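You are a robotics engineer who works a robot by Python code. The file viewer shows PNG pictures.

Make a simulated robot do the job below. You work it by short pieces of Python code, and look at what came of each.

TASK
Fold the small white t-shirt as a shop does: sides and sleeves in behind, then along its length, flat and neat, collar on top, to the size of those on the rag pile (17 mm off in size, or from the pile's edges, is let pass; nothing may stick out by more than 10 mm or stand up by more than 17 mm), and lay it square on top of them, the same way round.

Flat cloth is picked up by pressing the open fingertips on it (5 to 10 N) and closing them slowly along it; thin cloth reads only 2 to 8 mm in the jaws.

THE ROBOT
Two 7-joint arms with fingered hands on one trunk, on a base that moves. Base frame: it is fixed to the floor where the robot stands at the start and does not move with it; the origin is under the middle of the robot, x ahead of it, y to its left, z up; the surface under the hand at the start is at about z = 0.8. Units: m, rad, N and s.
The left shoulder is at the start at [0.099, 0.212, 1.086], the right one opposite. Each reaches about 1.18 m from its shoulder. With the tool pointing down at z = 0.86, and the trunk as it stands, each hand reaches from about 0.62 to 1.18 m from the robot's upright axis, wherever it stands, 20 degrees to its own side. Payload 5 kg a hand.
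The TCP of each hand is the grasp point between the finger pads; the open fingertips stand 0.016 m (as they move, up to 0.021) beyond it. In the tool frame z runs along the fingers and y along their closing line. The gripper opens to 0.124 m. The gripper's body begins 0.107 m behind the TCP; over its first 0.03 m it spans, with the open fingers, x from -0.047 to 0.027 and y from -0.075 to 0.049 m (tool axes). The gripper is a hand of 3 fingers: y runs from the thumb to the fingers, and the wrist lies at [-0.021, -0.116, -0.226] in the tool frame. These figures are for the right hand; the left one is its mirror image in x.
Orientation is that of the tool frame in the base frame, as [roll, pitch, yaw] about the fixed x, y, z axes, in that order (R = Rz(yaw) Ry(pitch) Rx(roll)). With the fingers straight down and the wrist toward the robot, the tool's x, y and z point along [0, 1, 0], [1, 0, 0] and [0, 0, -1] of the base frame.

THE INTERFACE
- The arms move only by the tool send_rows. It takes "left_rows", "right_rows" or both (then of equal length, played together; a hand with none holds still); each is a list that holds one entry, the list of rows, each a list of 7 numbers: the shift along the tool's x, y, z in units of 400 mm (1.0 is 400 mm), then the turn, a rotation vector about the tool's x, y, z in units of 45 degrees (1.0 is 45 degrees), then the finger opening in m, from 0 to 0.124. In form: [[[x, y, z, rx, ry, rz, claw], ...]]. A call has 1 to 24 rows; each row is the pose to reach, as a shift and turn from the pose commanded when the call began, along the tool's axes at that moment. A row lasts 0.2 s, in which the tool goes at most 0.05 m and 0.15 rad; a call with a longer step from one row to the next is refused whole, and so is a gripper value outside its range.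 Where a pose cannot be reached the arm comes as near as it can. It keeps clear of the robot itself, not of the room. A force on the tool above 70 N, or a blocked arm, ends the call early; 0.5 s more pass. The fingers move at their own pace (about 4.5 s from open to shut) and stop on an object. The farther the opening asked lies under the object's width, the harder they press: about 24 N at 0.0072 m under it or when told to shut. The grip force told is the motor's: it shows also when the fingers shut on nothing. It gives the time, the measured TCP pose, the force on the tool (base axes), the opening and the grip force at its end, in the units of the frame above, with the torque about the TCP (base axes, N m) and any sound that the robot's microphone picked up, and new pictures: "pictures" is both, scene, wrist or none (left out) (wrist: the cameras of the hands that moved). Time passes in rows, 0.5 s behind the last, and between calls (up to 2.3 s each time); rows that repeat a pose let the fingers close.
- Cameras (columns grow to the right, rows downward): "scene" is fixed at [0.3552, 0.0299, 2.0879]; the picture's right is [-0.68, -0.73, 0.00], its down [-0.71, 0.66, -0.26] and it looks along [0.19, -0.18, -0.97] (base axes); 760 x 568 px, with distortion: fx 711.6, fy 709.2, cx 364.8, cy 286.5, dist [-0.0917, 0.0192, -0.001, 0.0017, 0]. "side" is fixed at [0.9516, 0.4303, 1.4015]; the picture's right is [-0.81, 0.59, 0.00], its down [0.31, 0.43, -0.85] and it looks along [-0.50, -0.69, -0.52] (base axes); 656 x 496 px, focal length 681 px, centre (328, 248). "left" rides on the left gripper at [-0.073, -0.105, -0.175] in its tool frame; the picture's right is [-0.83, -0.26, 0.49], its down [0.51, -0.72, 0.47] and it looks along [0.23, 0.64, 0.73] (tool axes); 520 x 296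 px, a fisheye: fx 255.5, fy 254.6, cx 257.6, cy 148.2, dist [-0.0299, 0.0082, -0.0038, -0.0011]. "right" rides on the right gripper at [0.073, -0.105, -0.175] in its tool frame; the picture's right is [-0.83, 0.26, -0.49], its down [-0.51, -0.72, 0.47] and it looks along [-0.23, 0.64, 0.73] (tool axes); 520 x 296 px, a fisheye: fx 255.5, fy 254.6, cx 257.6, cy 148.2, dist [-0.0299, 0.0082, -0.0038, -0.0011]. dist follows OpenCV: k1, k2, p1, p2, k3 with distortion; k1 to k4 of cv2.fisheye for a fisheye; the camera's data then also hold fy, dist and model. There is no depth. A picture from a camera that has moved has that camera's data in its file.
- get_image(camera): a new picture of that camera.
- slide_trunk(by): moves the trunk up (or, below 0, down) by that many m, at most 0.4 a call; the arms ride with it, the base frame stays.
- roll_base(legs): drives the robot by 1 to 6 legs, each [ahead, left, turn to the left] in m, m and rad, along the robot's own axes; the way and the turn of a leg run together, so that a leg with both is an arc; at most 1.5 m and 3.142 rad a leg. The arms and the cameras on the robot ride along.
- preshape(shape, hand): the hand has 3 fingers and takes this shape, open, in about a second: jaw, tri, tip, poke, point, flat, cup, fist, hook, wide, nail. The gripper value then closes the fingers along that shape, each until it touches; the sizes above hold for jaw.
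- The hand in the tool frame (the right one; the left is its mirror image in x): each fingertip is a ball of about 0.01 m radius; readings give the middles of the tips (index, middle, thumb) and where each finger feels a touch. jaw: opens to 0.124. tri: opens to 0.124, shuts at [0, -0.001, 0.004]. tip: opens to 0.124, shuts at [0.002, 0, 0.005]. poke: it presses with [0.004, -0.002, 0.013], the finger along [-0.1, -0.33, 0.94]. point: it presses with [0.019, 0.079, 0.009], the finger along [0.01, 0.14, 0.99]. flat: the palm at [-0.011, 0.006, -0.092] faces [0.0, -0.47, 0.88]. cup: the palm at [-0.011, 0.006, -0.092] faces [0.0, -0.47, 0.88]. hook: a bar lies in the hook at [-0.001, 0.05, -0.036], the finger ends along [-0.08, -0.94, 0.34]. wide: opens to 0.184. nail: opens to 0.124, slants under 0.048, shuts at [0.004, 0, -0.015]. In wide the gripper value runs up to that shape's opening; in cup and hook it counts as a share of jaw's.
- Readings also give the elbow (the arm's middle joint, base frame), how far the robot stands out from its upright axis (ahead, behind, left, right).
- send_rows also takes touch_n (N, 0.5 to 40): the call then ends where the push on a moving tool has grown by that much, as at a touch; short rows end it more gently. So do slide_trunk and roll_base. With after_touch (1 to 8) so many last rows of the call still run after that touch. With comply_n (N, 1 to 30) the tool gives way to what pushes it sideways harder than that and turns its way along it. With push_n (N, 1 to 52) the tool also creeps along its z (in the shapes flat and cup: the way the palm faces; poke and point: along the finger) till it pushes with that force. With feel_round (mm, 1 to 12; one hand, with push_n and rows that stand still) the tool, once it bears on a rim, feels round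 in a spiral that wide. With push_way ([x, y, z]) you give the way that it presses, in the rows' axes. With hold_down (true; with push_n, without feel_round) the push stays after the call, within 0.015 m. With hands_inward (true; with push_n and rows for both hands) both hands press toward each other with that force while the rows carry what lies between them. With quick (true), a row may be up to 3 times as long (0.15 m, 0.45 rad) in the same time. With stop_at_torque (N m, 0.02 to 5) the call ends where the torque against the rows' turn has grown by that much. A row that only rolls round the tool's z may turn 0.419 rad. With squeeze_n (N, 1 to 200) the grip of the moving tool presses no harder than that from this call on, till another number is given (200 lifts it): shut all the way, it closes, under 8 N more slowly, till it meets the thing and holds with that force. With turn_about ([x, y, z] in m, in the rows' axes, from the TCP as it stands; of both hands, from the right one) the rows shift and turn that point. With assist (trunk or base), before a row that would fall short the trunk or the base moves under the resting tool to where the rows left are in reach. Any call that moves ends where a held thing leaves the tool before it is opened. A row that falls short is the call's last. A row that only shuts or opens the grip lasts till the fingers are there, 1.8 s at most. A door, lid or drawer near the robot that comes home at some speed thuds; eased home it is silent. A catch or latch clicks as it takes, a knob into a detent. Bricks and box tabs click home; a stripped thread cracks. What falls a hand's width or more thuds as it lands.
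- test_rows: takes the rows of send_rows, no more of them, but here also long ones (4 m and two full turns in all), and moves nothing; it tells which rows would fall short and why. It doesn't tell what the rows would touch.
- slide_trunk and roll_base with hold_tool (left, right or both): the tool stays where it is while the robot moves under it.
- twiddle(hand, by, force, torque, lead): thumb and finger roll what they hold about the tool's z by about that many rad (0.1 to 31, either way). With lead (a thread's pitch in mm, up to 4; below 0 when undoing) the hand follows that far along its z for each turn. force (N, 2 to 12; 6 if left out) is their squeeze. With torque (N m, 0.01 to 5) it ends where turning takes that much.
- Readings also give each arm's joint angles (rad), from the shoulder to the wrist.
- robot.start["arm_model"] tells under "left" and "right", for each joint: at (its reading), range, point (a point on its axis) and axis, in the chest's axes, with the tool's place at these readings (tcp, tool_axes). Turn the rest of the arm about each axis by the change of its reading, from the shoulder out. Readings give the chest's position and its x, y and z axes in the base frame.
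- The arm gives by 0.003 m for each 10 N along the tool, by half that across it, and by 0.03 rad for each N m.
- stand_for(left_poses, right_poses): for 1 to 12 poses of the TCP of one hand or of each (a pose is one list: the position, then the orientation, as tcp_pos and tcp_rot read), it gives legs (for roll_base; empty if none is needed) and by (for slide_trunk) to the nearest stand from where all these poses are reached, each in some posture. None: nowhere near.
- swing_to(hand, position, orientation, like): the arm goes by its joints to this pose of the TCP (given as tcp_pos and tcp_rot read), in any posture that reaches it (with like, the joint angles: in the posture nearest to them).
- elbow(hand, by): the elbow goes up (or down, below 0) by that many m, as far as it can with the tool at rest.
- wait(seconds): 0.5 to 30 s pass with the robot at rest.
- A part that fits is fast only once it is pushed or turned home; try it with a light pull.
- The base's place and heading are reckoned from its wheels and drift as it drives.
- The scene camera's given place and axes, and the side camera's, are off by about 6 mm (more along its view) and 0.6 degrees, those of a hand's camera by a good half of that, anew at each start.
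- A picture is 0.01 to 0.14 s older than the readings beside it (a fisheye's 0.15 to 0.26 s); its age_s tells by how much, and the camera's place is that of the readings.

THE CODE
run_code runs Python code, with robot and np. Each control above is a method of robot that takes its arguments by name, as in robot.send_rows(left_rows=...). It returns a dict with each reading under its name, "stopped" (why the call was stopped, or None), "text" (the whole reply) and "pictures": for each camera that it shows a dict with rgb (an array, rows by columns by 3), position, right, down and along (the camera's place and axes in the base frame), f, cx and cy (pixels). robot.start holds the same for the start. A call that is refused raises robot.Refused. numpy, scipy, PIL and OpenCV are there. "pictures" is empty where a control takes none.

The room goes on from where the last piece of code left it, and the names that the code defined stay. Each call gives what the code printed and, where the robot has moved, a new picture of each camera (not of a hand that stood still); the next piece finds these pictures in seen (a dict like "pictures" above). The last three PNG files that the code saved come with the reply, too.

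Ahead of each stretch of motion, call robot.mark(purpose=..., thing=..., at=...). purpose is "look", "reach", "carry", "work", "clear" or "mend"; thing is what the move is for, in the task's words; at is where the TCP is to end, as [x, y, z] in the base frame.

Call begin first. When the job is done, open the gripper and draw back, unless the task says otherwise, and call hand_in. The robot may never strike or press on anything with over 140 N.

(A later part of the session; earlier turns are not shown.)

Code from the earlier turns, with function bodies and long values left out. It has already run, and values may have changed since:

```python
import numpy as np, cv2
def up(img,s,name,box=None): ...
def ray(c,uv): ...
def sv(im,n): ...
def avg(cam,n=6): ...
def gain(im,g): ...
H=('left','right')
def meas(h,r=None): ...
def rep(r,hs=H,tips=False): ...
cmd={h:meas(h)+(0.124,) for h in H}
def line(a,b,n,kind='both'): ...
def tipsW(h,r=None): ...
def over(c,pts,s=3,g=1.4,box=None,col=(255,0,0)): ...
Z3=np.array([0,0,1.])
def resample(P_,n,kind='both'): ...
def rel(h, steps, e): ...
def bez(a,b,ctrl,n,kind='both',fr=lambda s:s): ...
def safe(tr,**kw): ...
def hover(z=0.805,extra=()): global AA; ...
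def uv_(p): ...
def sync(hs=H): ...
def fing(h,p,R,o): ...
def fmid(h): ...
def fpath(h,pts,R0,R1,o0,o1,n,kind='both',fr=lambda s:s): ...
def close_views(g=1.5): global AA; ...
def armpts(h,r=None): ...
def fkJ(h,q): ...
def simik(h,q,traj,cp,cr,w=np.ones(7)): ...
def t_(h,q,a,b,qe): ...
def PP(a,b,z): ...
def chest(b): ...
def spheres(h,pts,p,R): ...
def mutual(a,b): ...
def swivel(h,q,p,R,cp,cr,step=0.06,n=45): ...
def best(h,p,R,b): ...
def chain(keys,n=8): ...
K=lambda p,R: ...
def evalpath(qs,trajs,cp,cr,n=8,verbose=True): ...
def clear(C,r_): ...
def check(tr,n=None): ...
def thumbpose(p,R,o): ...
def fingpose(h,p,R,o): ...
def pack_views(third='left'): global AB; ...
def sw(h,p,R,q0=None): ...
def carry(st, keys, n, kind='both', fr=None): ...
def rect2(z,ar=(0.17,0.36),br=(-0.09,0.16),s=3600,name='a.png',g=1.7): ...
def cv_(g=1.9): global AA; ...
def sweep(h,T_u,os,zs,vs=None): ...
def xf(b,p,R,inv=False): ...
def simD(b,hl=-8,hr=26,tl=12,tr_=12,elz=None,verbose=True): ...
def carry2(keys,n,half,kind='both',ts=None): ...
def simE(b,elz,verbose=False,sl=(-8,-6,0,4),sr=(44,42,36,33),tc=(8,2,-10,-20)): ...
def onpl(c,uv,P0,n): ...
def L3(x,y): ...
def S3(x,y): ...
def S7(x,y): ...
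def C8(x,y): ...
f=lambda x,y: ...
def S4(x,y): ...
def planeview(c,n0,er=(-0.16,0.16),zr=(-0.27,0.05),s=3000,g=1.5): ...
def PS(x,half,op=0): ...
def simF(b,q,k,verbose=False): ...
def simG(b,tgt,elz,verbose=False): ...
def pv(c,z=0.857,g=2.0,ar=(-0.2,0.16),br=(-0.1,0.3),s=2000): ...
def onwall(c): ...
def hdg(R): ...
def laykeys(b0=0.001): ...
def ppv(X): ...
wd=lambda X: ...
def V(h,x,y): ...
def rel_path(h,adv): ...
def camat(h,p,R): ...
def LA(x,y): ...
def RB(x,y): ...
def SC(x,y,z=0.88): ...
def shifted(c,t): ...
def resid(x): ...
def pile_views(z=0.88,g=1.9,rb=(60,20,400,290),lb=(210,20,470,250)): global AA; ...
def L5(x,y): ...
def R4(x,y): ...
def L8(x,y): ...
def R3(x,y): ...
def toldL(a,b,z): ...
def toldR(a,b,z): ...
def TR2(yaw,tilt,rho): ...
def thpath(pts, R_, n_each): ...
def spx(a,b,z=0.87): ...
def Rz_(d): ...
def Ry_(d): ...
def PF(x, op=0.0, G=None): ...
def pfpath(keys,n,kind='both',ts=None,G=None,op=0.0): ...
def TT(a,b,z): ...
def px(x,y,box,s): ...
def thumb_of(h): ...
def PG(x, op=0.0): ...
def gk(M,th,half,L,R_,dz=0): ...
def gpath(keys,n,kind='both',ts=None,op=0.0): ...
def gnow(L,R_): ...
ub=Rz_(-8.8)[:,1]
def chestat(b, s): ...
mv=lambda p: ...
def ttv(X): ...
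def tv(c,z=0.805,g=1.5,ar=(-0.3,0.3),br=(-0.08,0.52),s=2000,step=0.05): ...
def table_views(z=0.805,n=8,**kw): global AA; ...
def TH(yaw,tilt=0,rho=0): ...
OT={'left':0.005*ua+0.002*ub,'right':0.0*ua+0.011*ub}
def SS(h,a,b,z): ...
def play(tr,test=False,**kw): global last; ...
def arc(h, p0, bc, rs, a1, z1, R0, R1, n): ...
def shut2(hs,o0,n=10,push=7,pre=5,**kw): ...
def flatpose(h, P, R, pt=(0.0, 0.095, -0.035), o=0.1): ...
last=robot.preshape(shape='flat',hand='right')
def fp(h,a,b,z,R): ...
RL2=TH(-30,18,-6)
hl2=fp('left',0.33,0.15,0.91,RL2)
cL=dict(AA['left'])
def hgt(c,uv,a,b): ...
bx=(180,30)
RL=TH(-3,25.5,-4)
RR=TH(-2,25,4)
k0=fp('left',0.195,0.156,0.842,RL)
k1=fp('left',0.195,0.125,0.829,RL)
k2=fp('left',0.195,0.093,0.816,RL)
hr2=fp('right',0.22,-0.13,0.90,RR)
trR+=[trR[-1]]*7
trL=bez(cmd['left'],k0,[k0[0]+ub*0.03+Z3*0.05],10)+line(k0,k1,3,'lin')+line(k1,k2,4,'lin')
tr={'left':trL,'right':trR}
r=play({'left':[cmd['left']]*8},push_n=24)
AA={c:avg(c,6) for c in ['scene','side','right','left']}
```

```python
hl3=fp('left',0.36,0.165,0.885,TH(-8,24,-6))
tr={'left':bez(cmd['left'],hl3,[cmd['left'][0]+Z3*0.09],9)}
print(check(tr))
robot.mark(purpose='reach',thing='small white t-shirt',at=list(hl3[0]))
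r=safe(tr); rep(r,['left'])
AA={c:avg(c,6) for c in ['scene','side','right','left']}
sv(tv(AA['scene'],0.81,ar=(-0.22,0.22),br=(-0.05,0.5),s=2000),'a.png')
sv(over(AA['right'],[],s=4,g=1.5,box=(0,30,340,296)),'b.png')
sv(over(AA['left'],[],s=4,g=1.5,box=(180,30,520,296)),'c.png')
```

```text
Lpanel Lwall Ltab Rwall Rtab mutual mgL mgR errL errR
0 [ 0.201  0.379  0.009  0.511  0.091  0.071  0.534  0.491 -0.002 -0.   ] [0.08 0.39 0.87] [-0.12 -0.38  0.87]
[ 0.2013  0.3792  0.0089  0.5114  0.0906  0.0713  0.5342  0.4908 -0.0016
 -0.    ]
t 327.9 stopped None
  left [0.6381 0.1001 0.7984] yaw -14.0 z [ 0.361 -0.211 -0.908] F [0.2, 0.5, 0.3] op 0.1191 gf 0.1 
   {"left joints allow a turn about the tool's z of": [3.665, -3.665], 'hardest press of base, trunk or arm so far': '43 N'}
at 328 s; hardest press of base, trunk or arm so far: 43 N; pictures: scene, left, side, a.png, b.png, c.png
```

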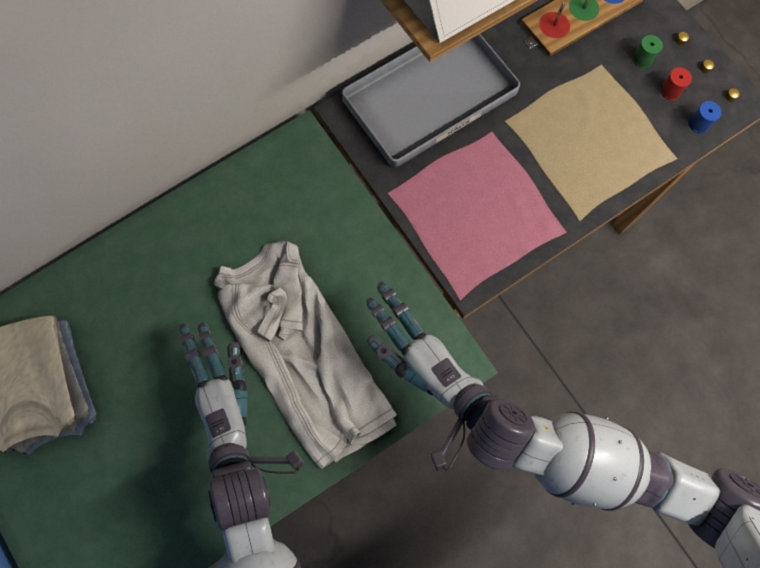

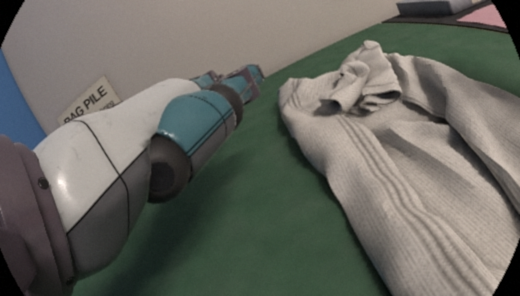

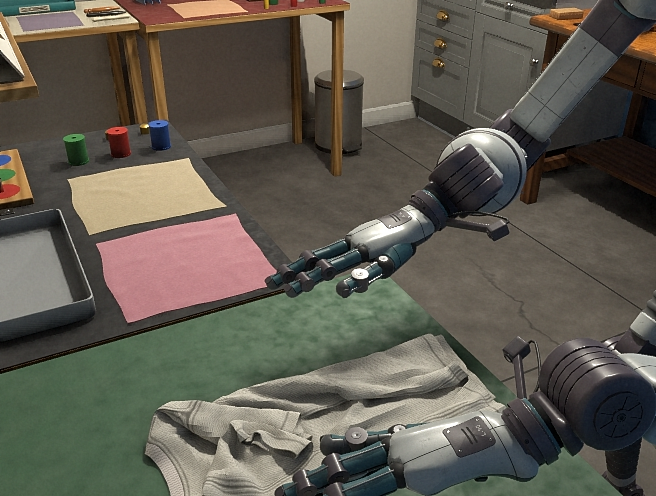

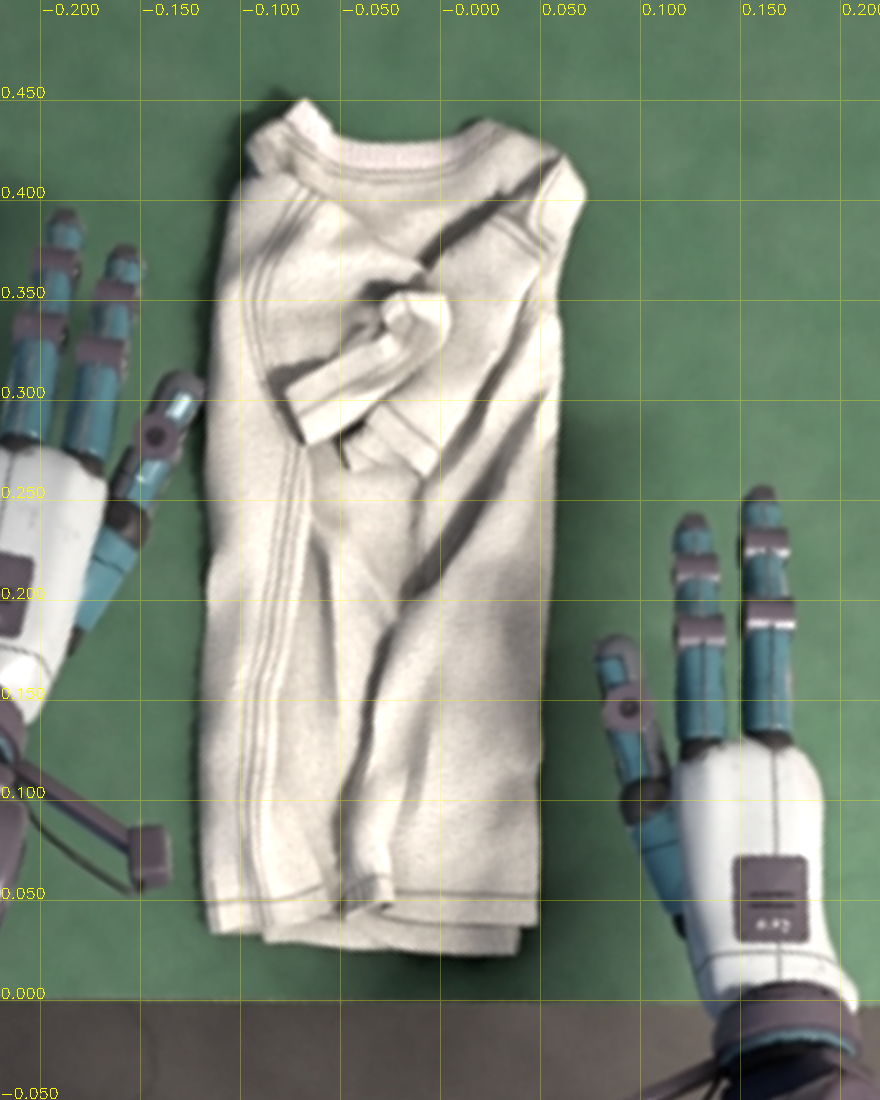

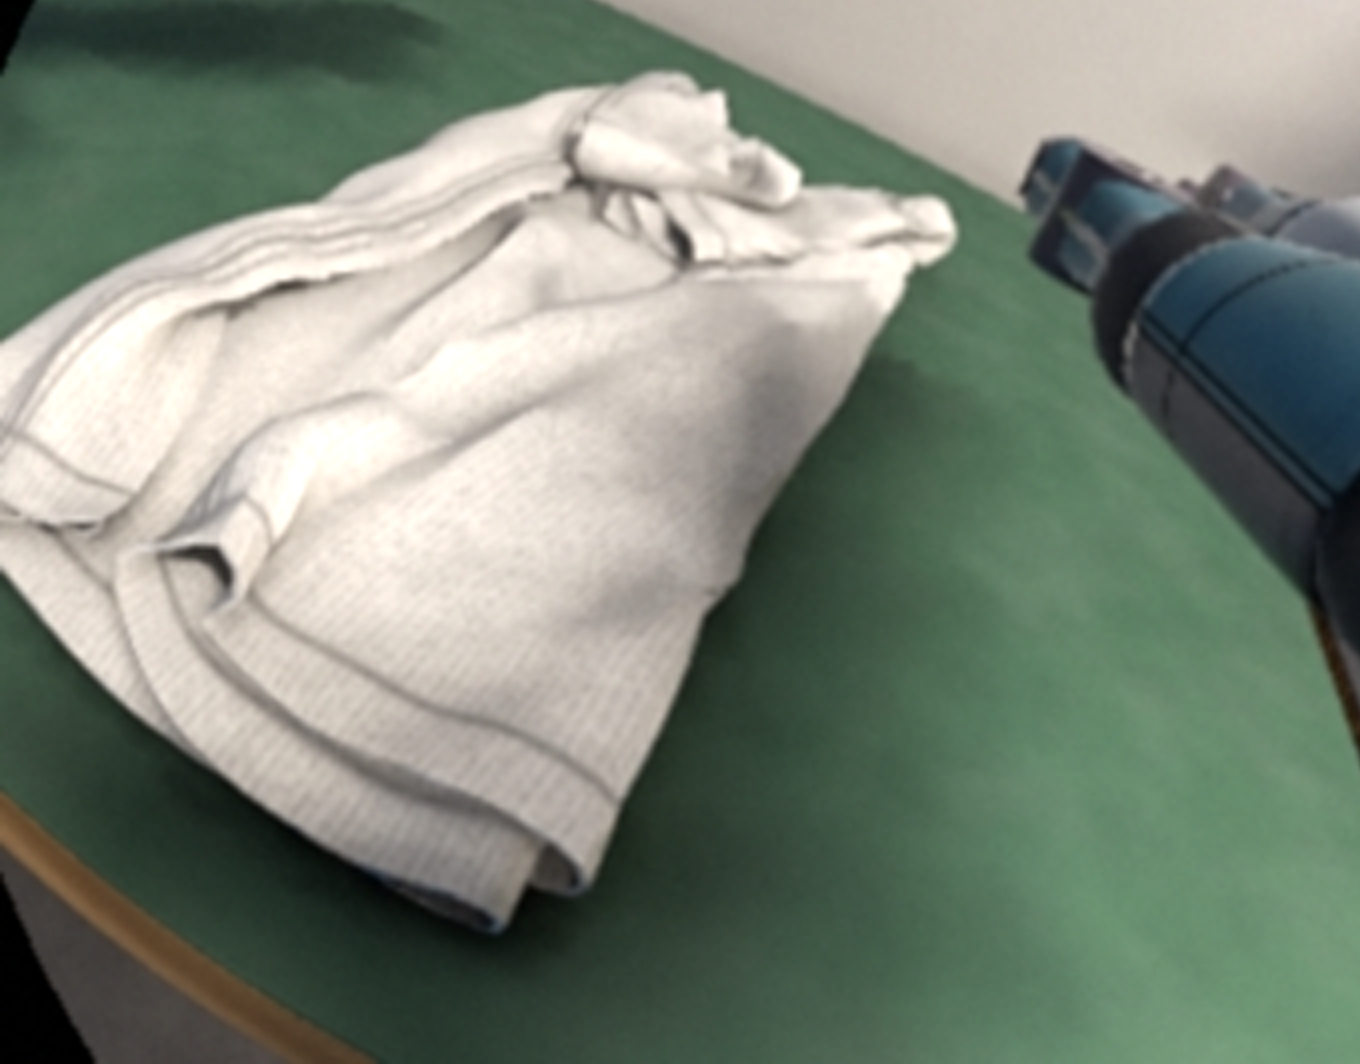

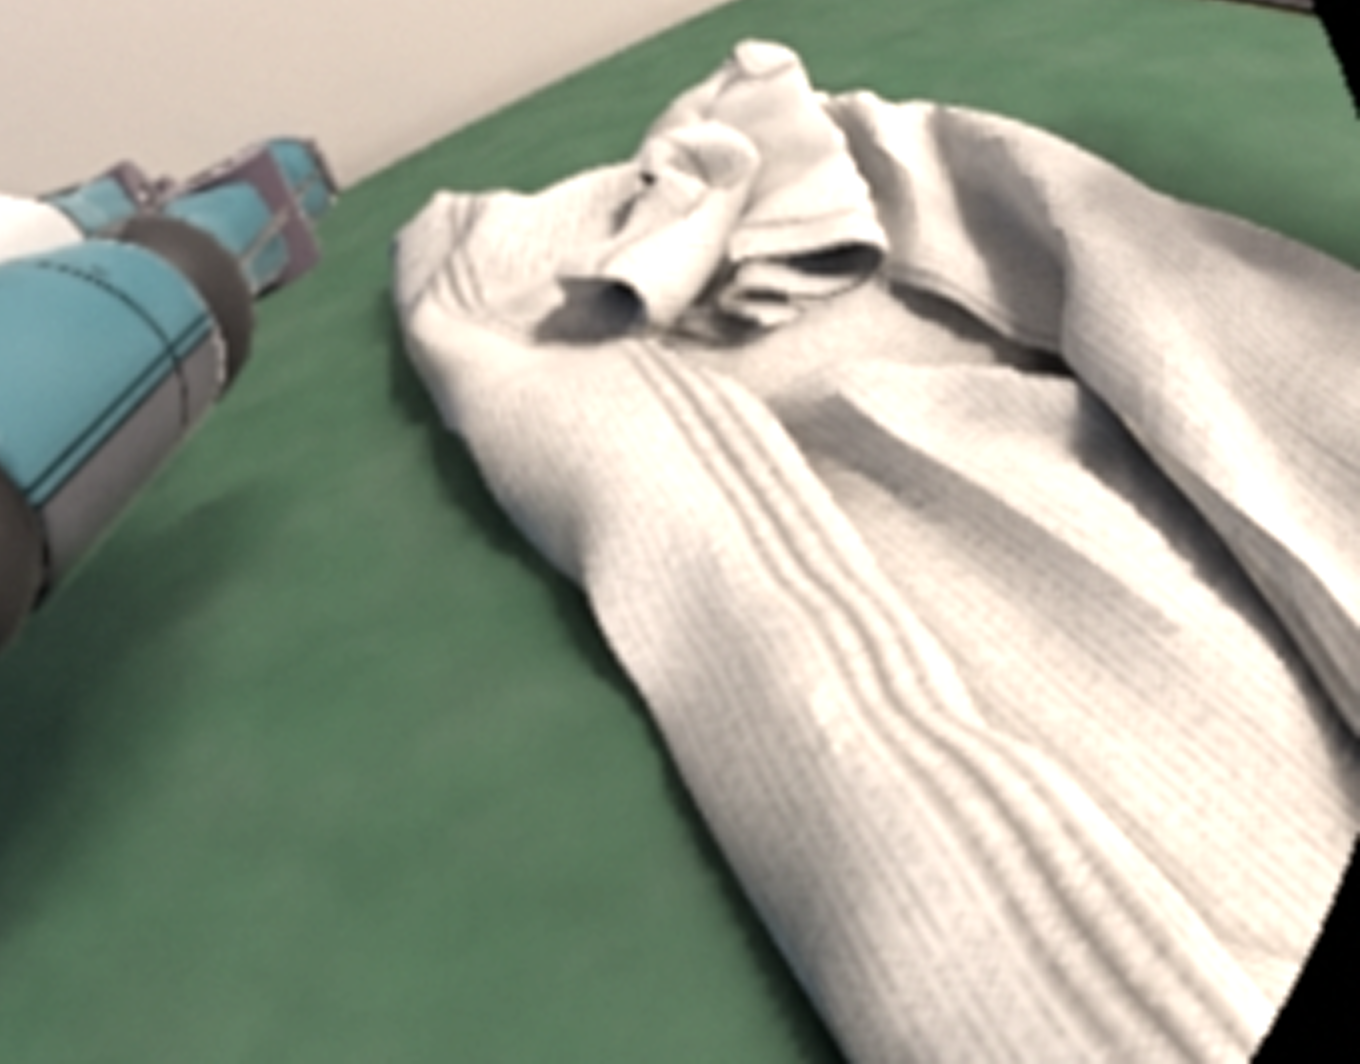

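```python
RL=TH(-8,24.5,-4)
k0=fp('left',0.418,0.100,0.853,RL); k1=fp('left',0.418,0.087,0.835,RL); k2=fp('left',0.418,0.076,0.819,RL)
tr={'left':bez(cmd['left'],k0,[k0[0]+ub*0.02+Z3*0.025],5)+line(k0,k1,2,'lin')+line(k1,k2,3,'lin')}
kk=fp('left',0.418,0.076,0.809,TH(-8,26,-4))
print(check({'left':tr['left']+[kk]},4))
o_=simik('left',last['left_joint angles'],tr['left']+[kk],np.array(last['chest position']),np.array(last['chest axes']).T)
C,r_=spheres('left',o_[-1][1],*kk[:2]); print([(ttv(c),x) for c,x in zip(C,r_)])
```

```text
Lpanel Lwall Ltab Rwall Rtab mutual mgL mgR errL errR
0 [ 0.207  0.321  0.033  0.511  0.091  0.166  0.673  0.488 -0.002 -0.   ] [0.12 0.33 0.88] [-0.12 -0.38  0.87]
1 [ 0.262  0.32   0.015  0.511  0.091  0.14   0.624  0.488 -0.    -0.   ] [0.12 0.31 0.87] [-0.12 -0.38  0.87]
2 [ 0.282  0.319 -0.004  0.511  0.091  0.132  0.597  0.488 -0.001 -0.   ] [0.11 0.3  0.87] [-0.12 -0.38  0.87]
[ 0.2072  0.3191 -0.0036  0.5114  0.0906  0.1322  0.5974  0.4884 -0.0019
 -0.    ]
[(array([-0.4156,  0.2473,  1.0767]), np.float64(0.075)), (array([-0.3034,  0.2854,  0.8682]), np.float64(0.085)), (array([-0.2339,  0.2658,  0.8586]), np.float64(0.07)), (array([-0.1643,  0.2462,  0.8491]), np.float64(0.065)), (array([-0.0568,  0.2063,  0.8611]), np.float64(0.08)), (array([0.0411, 0.17  , 0.872 ]), np.float64(0.05)), (array([0.1157, 0.1423, 0.8803]), np.float64(0.062)), (array([0.1737, 0.129 , 0.853 ]), np.float64(0.045)), (array([0.2298, 0.1119, 0.8374]), np.float64(0.04)), (array([0.2866, 0.0985, 0.8327]), np.float64(0.032)), (array([0.3185, 0.088 , 0.7767]), np.float64(0.025)), (array([0.1342, 0.0419, 0.8462]), np.float64(0.024)), (array([0.1484, 0.0785, 0.8479]), np.float64(0.012))]
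at 328 s; hardest press of base, trunk or arm so far: 43 N; pictures: none, as the robot has not moved
```

```python
robot.mark(purpose='reach',thing='small white t-shirt',at=list(k0[0]))
last=robot.elbow(hand='left',by=0.11); print(last['left_elbow'],last['stopped'],(meas('left')[0]-cmd['left'][0]).round(4))
m=check({'left':tr['left']+[kk]},4)
o_=simik('left',last['left_joint angles'],tr['left']+[kk],np.array(last['chest position']),np.array(last['chest axes']).T)
C,r_=spheres('left',o_[-1][1],*kk[:2]); print([(ttv(c),x) for c,x in zip(C[:7],r_)])
assert clear(C[:7],r_[:7])[2]>0.012
robot.mark(purpose='work',thing='small white t-shirt',at=list(k2[0]))
r=safe(tr); rep(r,['left'])
r=play({'left':[cmd['left']]*8},push_n=24); rep(r,['left'],True); print([ttv(x+OT['left']) for x in tipsW('left')], r['left_torque'],r['left_elbow'])
```

```text
[0.149, 0.508, 0.9799] None [-0.0009  0.0008 -0.0122]
   Lpanel Lwall Ltab Rwall Rtab mutual mgL mgR errL errR
0 [ 0.09   0.321  0.052  0.511  0.091  0.166  0.886  0.486 -0.002 -0.   ] [0.19 0.43 0.97] [-0.12 -0.38  0.87]
1 [ 0.152  0.32   0.022  0.511  0.091  0.14   0.889  0.486 -0.    -0.   ] [0.19 0.41 0.95] [-0.12 -0.38  0.87]
2 [ 0.175  0.319 -0.004  0.511  0.091  0.132  0.851  0.486 -0.    -0.   ] [0.18 0.39 0.94] [-0.12 -0.38  0.87]
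[(array([-0.3876,  0.2985,  1.1112]), np.float64(0.075)), (array([-0.2481,  0.3879,  0.9378]), np.float64(0.085)), (array([-0.1854,  0.3556,  0.9196]), np.float64(0.07)), (array([-0.1226,  0.3233,  0.9015]), np.float64(0.065)), (array([-0.031 ,  0.2538,  0.8933]), np.float64(0.08)), (array([0.0525, 0.1905, 0.8859]), np.float64(0.05)), (array([0.1161, 0.1423, 0.8803]), np.float64(0.062))]
t 332.0 stopped None
  left [0.6839 0.0062 0.7336] yaw -14.7 z [ 0.382 -0.189 -0.905] F [0.6, 2.0, 7.5] op 0.0 gf 0.0 
   {'left_touch': [None, [0.016, 0.1274, -0.0176], None], "left joints allow a turn about the tool's z of": [5.76, -3.142], 'hardest press of base, trunk or arm so far': '43 N'}
t 334.0 stopped None
  left [0.6829 0.0033 0.7316] yaw -14.2 z [ 0.399 -0.206 -0.893] F [1.2, 1.0, 24.6] op 0.0 gf 0.2 [[-0.0162, 0.1191, -0.0313], [0.0163, 0.1309, -0.0243], [-0.0515, 0.0688, -0.058]]
   {'left_mean force': [1.77, 2.04, 20.02], 'left_touch': [None, [0.017, 0.1281, -0.0168], None], 'right_mean force': [0.05, -0.77, -0.32], "left joints allow a turn about the tool's z of": [5.76, -3.142], 'hardest press of base, trunk or arm so far': '43 N'}
[array([0.405 , 0.0619, 0.8134]), array([0.423 , 0.092 , 0.8094]), array([0.3437, 0.0352, 0.8184])] [-0.71, -0.45, 0.1] [0.1741, 0.39, 0.934]
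at 334 s; hardest press of base, trunk or arm so far: 43 N; pictures: scene, left, side
```

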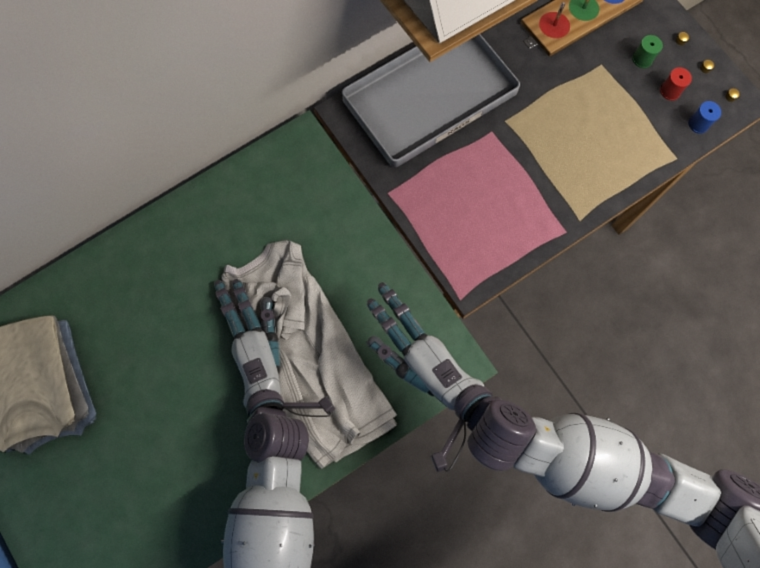

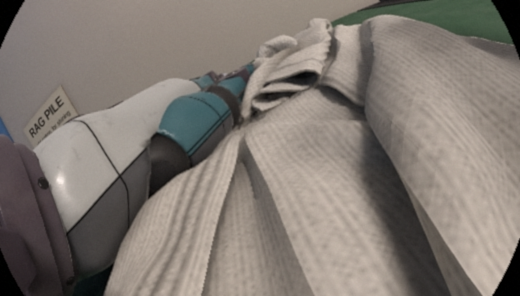

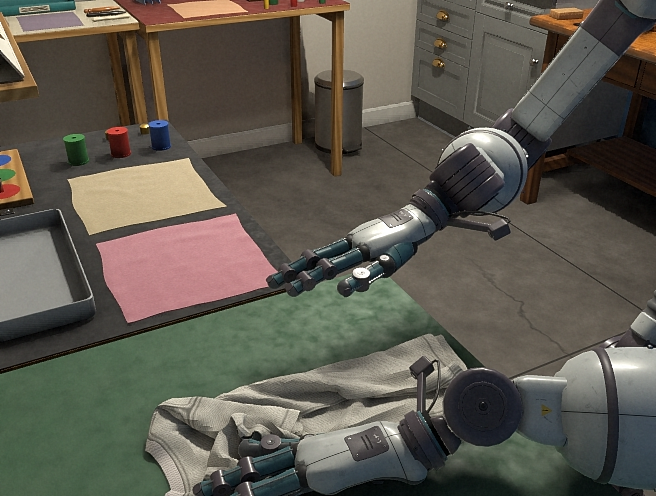

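```python
cmd['right']=(*meas('right'),0.124)
hl4=fp('left',0.30,0.21,0.93,TH(-15,22,-6))
RR=TH(2,24.5,4)
hr3=fp('right',0.40,-0.115,0.885,RR)
tr={'left':bez(cmd['left'],hl4,[cmd['left'][0]+Z3*0.11],10),'right':line(cmd['right'],hr3,10)}
print(check(tr))
robot.mark(purpose='reach',thing='small white t-shirt',at=list(hr3[0]))
r=safe(tr); rep(r)
for h in H: print(h,(meas(h)[0]-cmd[h][0]).round(4),last[h+'_elbow']); cmd[h]=(*meas(h),0.124)
AA={c:avg(c,6) for c in ['scene','side','right','left']}
sv(tv(AA['scene'],0.81,ar=(-0.22,0.22),br=(-0.05,0.5),s=2000),'a.png')
sv(over(AA['right'],[],s=4,g=1.3,box=(0,30,340,296)),'b.png')
up(gain(AA['side']['rgb'],1.2),4,'c.png',(120,330,420,496))
```

```text
Lpanel Lwall Ltab Rwall Rtab mutual mgL mgR errL errR
0 [-0.008  0.322  0.014  0.332  0.06   0.12   0.673  0.517 -0.002 -0.001] [0.12 0.6  1.06] [ 0.03 -0.36  0.91]
[-0.0078  0.3218  0.0139  0.3316  0.0598  0.1197  0.6729  0.5169 -0.002
 -0.0008]
t 336.5 stopped None
  left [0.5878 0.168  0.8439] yaw -21.3 z [ 0.306 -0.241 -0.921] F [0.3, 0.3, -0.1] op 0.0 gf 0.0 
  right [ 0.6417 -0.1987  0.808 ] yaw -8.8 z [ 0.419  0.014 -0.908] F [-0.1, -0.6, -0.2] op 0.1191 gf 0.1 
   {"left joints allow a turn about the tool's z of": [0.349, -2.793], "right joints allow a turn about the tool's z of": [3.316, -0.873], 'hardest press of base, trunk or arm so far': '43 N'}
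left [-0.0007  0.0018 -0.0146] [0.1209, 0.5973, 1.0521]
right [ 0.0019 -0.0004 -0.0008] [0.027, -0.358, 0.9089]
at 336 s; hardest press of base, trunk or arm so far: 43 N; pictures: scene, right, left, side, a.png, b.png, c.png
```

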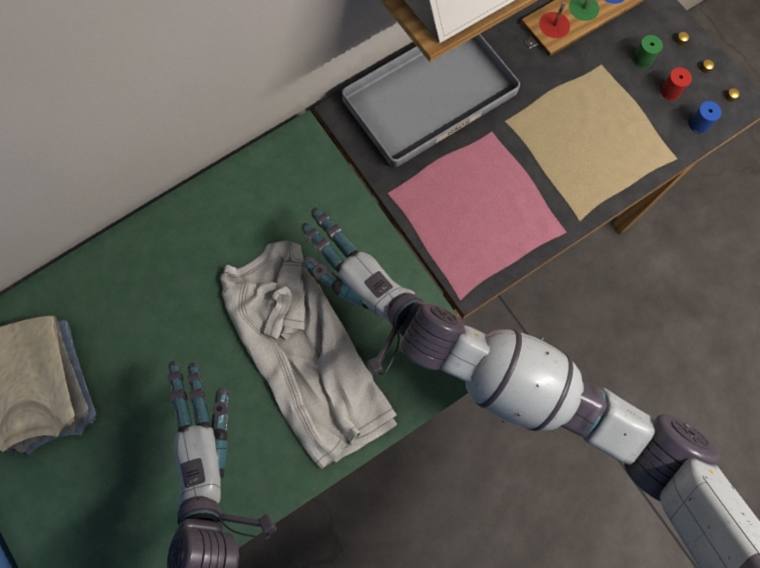

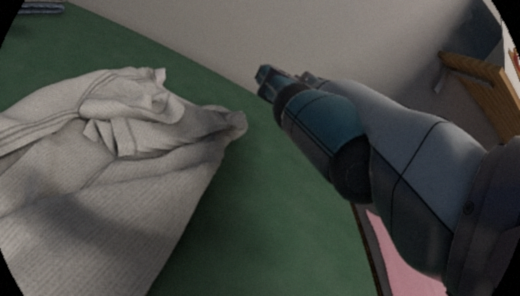

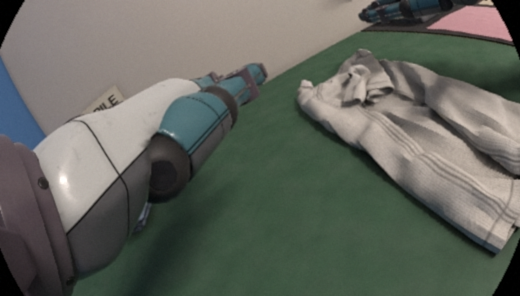

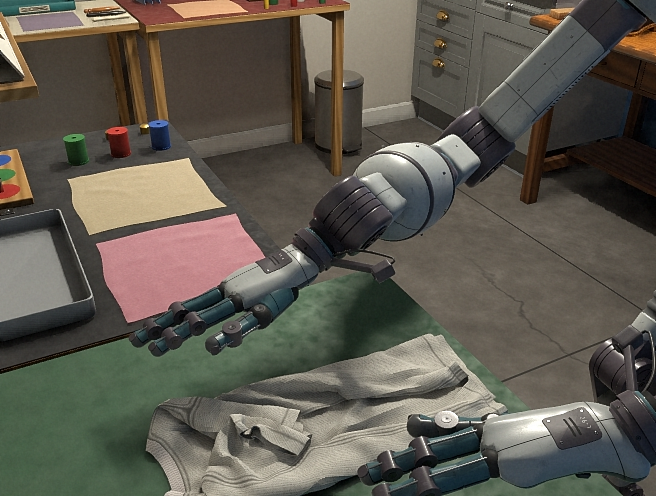

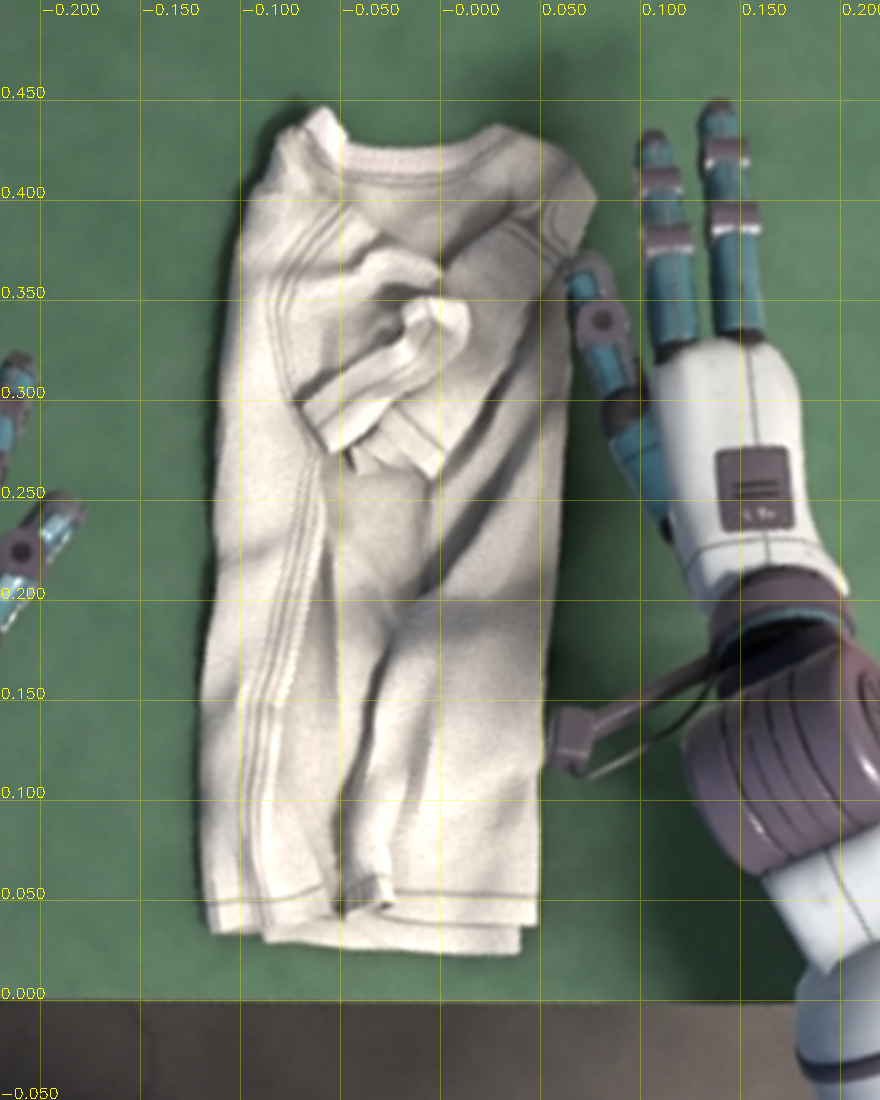

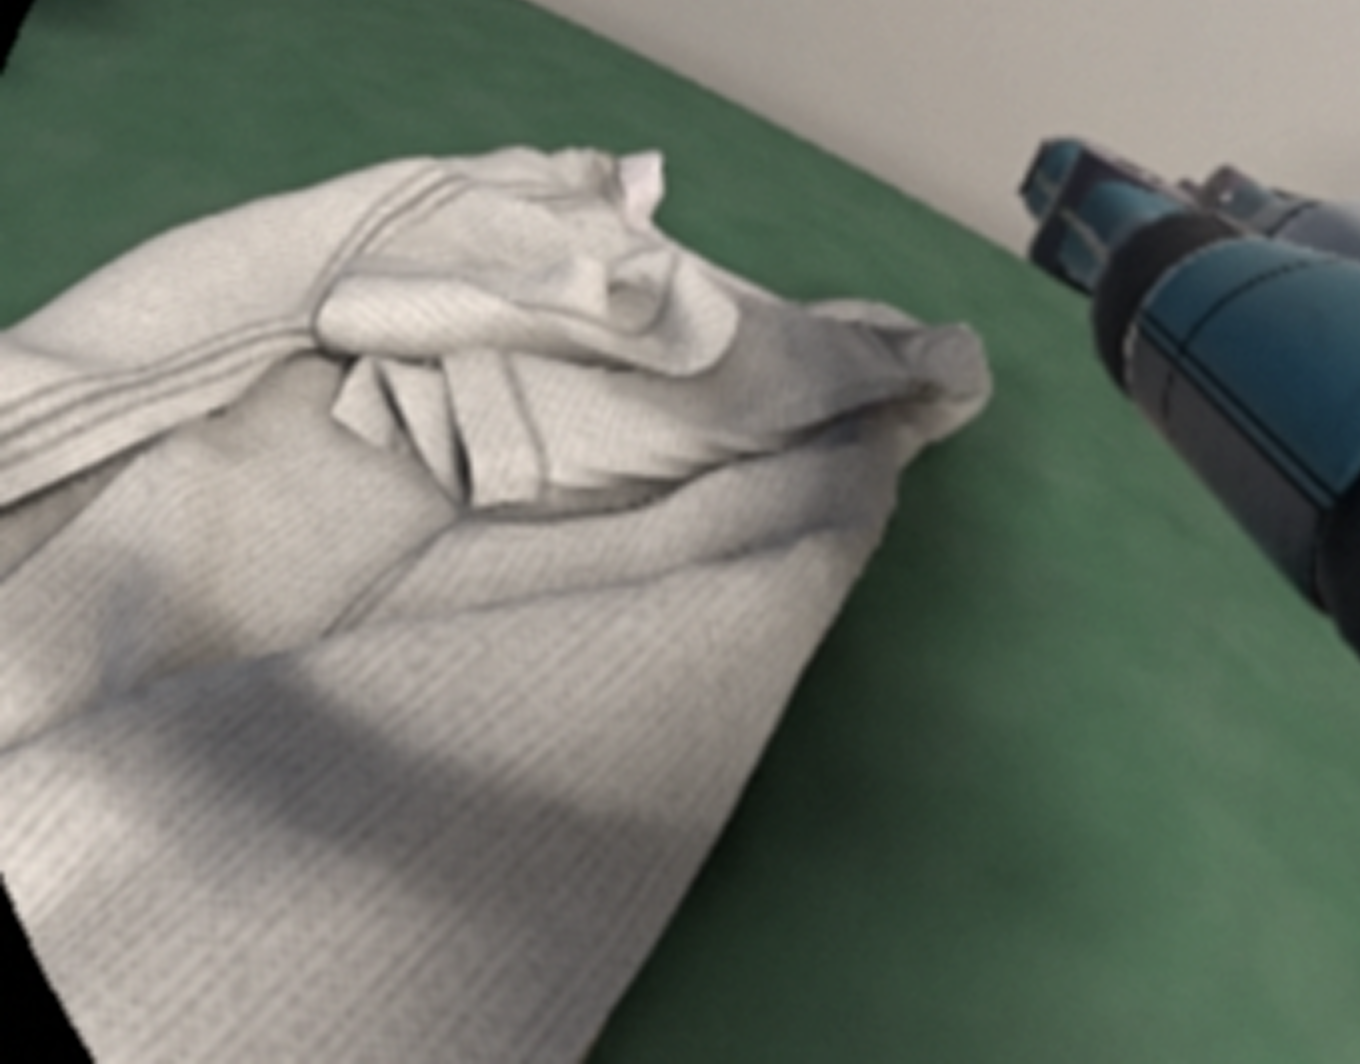

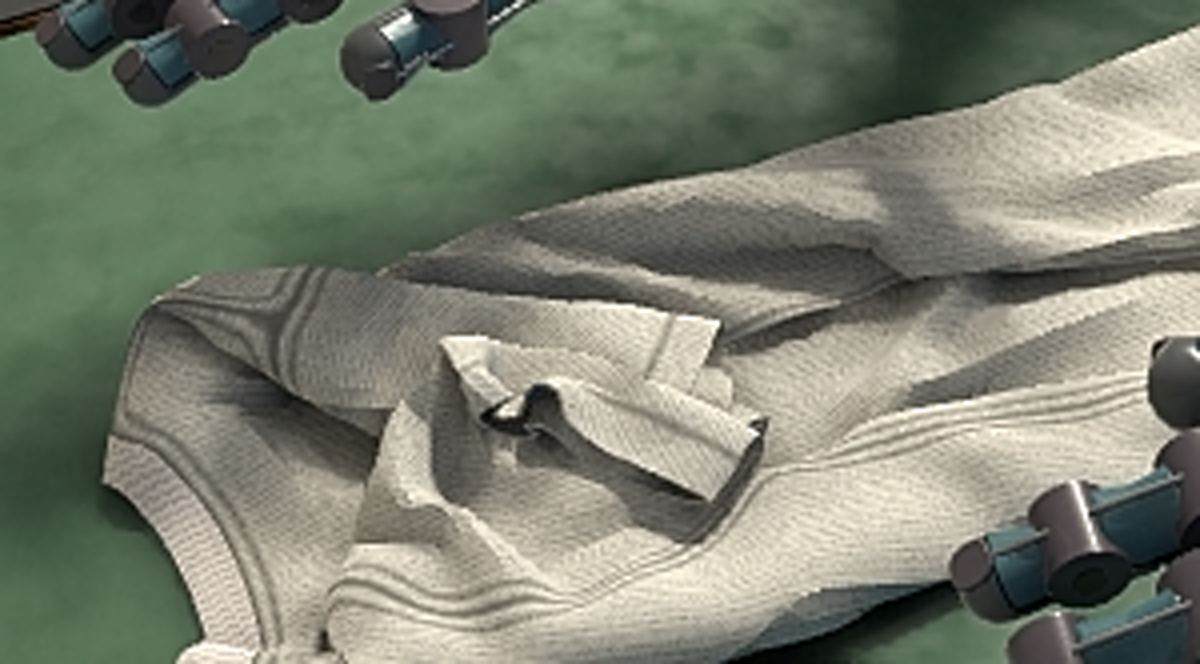

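```python
def go(tr,lim=(0.03,0.05,0.008,0.05,0.008,0.035),**kw):
    m=check(tr)
    if (m[:6]<np.array(lim)).any(): raise RuntimeError('clearance '+str(m))
    return safe(tr,**kw)
RR=TH(-6.5,24.5,4)
k0=fp('right',0.402,-0.068,0.848,RR); k1=fp('right',0.402,-0.055,0.832,RR); k2=fp('right',0.402,-0.044,0.816,RR)
robot.mark(purpose='reach',thing='small white t-shirt',at=list(k0[0]))
last=robot.elbow(hand='left',by=-0.12); last=robot.elbow(hand='right',by=0.08); print(last['left_elbow'],last['right_elbow'])
tr={'right':bez(cmd['right'],k0,[k0[0]-ub*0.015+Z3*0.025],5)+line(k0,k1,2,'lin')+line(k1,k2,3,'lin')}
kk=fp('right',0.402,-0.044,0.809,TH(-6.5,26,4))
o_=simik('right',last['right_joint angles'],tr['right']+[kk],np.array(last['chest position']),np.array(last['chest axes']).T)
C,r_=spheres('right',o_[-1][1],*kk[:2]); print(clear(C[:7],r_[:7])); assert clear(C[:7],r_[:7])[2]>0.012
robot.mark(purpose='work',thing='small white t-shirt',at=list(k2[0]))
r=go(tr,lim=(0.03,0.05,0.008,0.05,0.0,0.035)); rep(r,['right'])
pR=cmd['right']
r=play({'right':[cmd['right']]*8},push_n=24); rep(r,['right'],True); print([ttv(x+OT['right']) for x in tipsW('right')], r['right_torque'],r['right_elbow'])
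```

```text
[0.062, 0.5189, 0.9289] [0.0619, -0.435, 0.9872]
(np.float64(0.6452171446301946), np.float64(0.5019557981701568), np.float64(0.016944039153881887))
   Lpanel Lwall Ltab Rwall Rtab mutual mgL mgR errL errR
0 [ 0.079  0.439  0.115  0.329  0.008  0.152  0.682  0.731 -0.    -0.001] [0.06 0.52 0.93] [ 0.09 -0.34  0.94]
t 341.9 stopped None
  right [ 0.6562 -0.1138  0.7395] yaw -17.1 z [ 0.419 -0.051 -0.907] F [0.1, -1.2, 0.2] op 0.1191 gf 0.0 
   {"right joints allow a turn about the tool's z of": [2.618, -6.283], 'hardest press of base, trunk or arm so far': '43 N'}
t 344.0 stopped None
  right [ 0.6571 -0.1112  0.7298] yaw -17.7 z [ 0.446 -0.045 -0.894] F [3.6, -1.9, 24.8] op 0.0 gf 0.0 [[0.0163, 0.1189, -0.0306], [-0.0152, 0.1332, -0.0273], [0.0509, 0.0699, -0.0573]]
   {'left_mean force': [0.36, 0.51, 0.29], 'right_mean force': [1.84, -2.0, 15.25], "right joints allow a turn about the tool's z of": [2.443, -6.109], 'hardest press of base, trunk or arm so far': '43 N'}
[array([ 0.3947, -0.0256,  0.8109]), array([ 0.4053, -0.0587,  0.8116]), array([0.3432, 0.0148, 0.816 ])] [0.29, -0.68, -0.01] [0.0831, -0.328, 0.931]
at 344 s; hardest press of base, trunk or arm so far: 43 N; pictures: scene, right, side
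```

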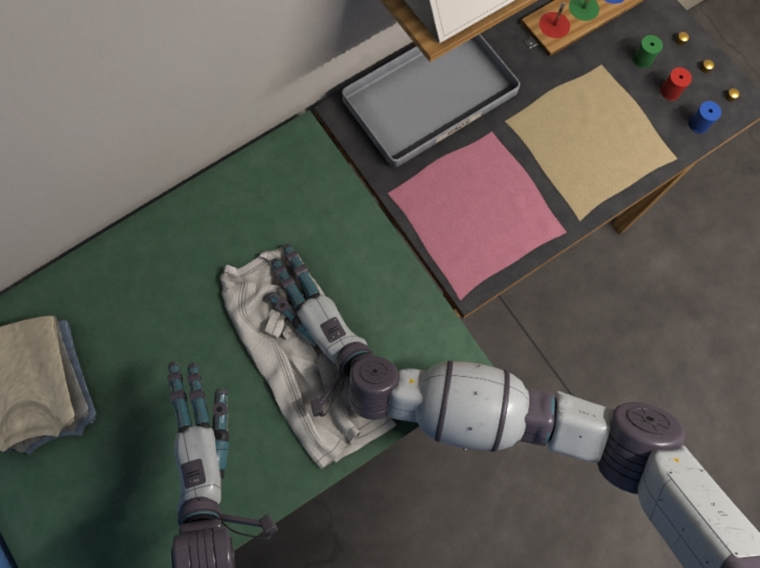

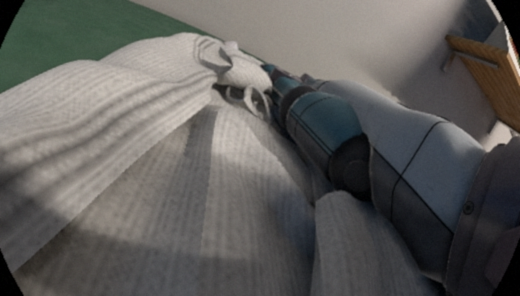

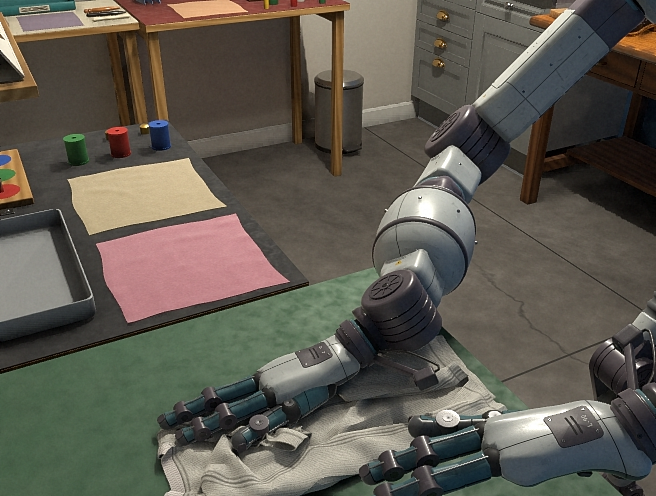

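```python
# true commanded pose lies deeper than the measured one by the arm's give
cmd['right']=(cmd['right'][0]-Z3*0.0075,cmd['right'][1],0.124)
RR=TH(-2,24.5,2)
hr4=fp('right',0.375,0.018,0.872,RR)
tr={'right':bez(cmd['right'],hr4,[cmd['right'][0]+Z3*0.075],7)}
robot.mark(purpose='reach',thing='small white t-shirt',at=list(hr4[0]))
r=go(tr,lim=(0.03,0.05,0.008,0.05,-0.01,0.035)); rep(r,['right']); print((meas('right')[0]-cmd['right'][0]).round(4)); cmd['right']=(*meas('right'),0.124)
AA={c:avg(c,6) for c in ['scene','side','right','left']}
sv(tv(AA['scene'],0.81,ar=(-0.22,0.22),br=(-0.05,0.5),s=2000),'a.png')
sv(over(AA['left'],[],s=5,g=1.4,box=(270,10,520,270)),'b.png')
up(gain(AA['side']['rgb'],1.2),4,'c.png',(120,330,420,496))
```

```text
Lpanel Lwall Ltab Rwall Rtab mutual mgL mgR errL errR
0 [ 0.08   0.439  0.115  0.33   0.005  0.118  0.689  0.721 -0.    -0.002] [0.06 0.52 0.93] [ 0.1  -0.33  0.95]
t 346.0 stopped None
  right [ 0.6342 -0.0595  0.788 ] yaw -11.8 z [ 0.412 -0.053 -0.91 ] F [0.3, -1.0, -0.7] op 0.0 gf 0.2 
   {"right joints allow a turn about the tool's z of": [2.618, -1.222], 'hardest press of base, trunk or arm so far': '43 N'}
[-0.0022 -0.0009 -0.0076]
at 346 s; hardest press of base, trunk or arm so far: 43 N; pictures: scene, right, side, a.png, b.png, c.png
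```

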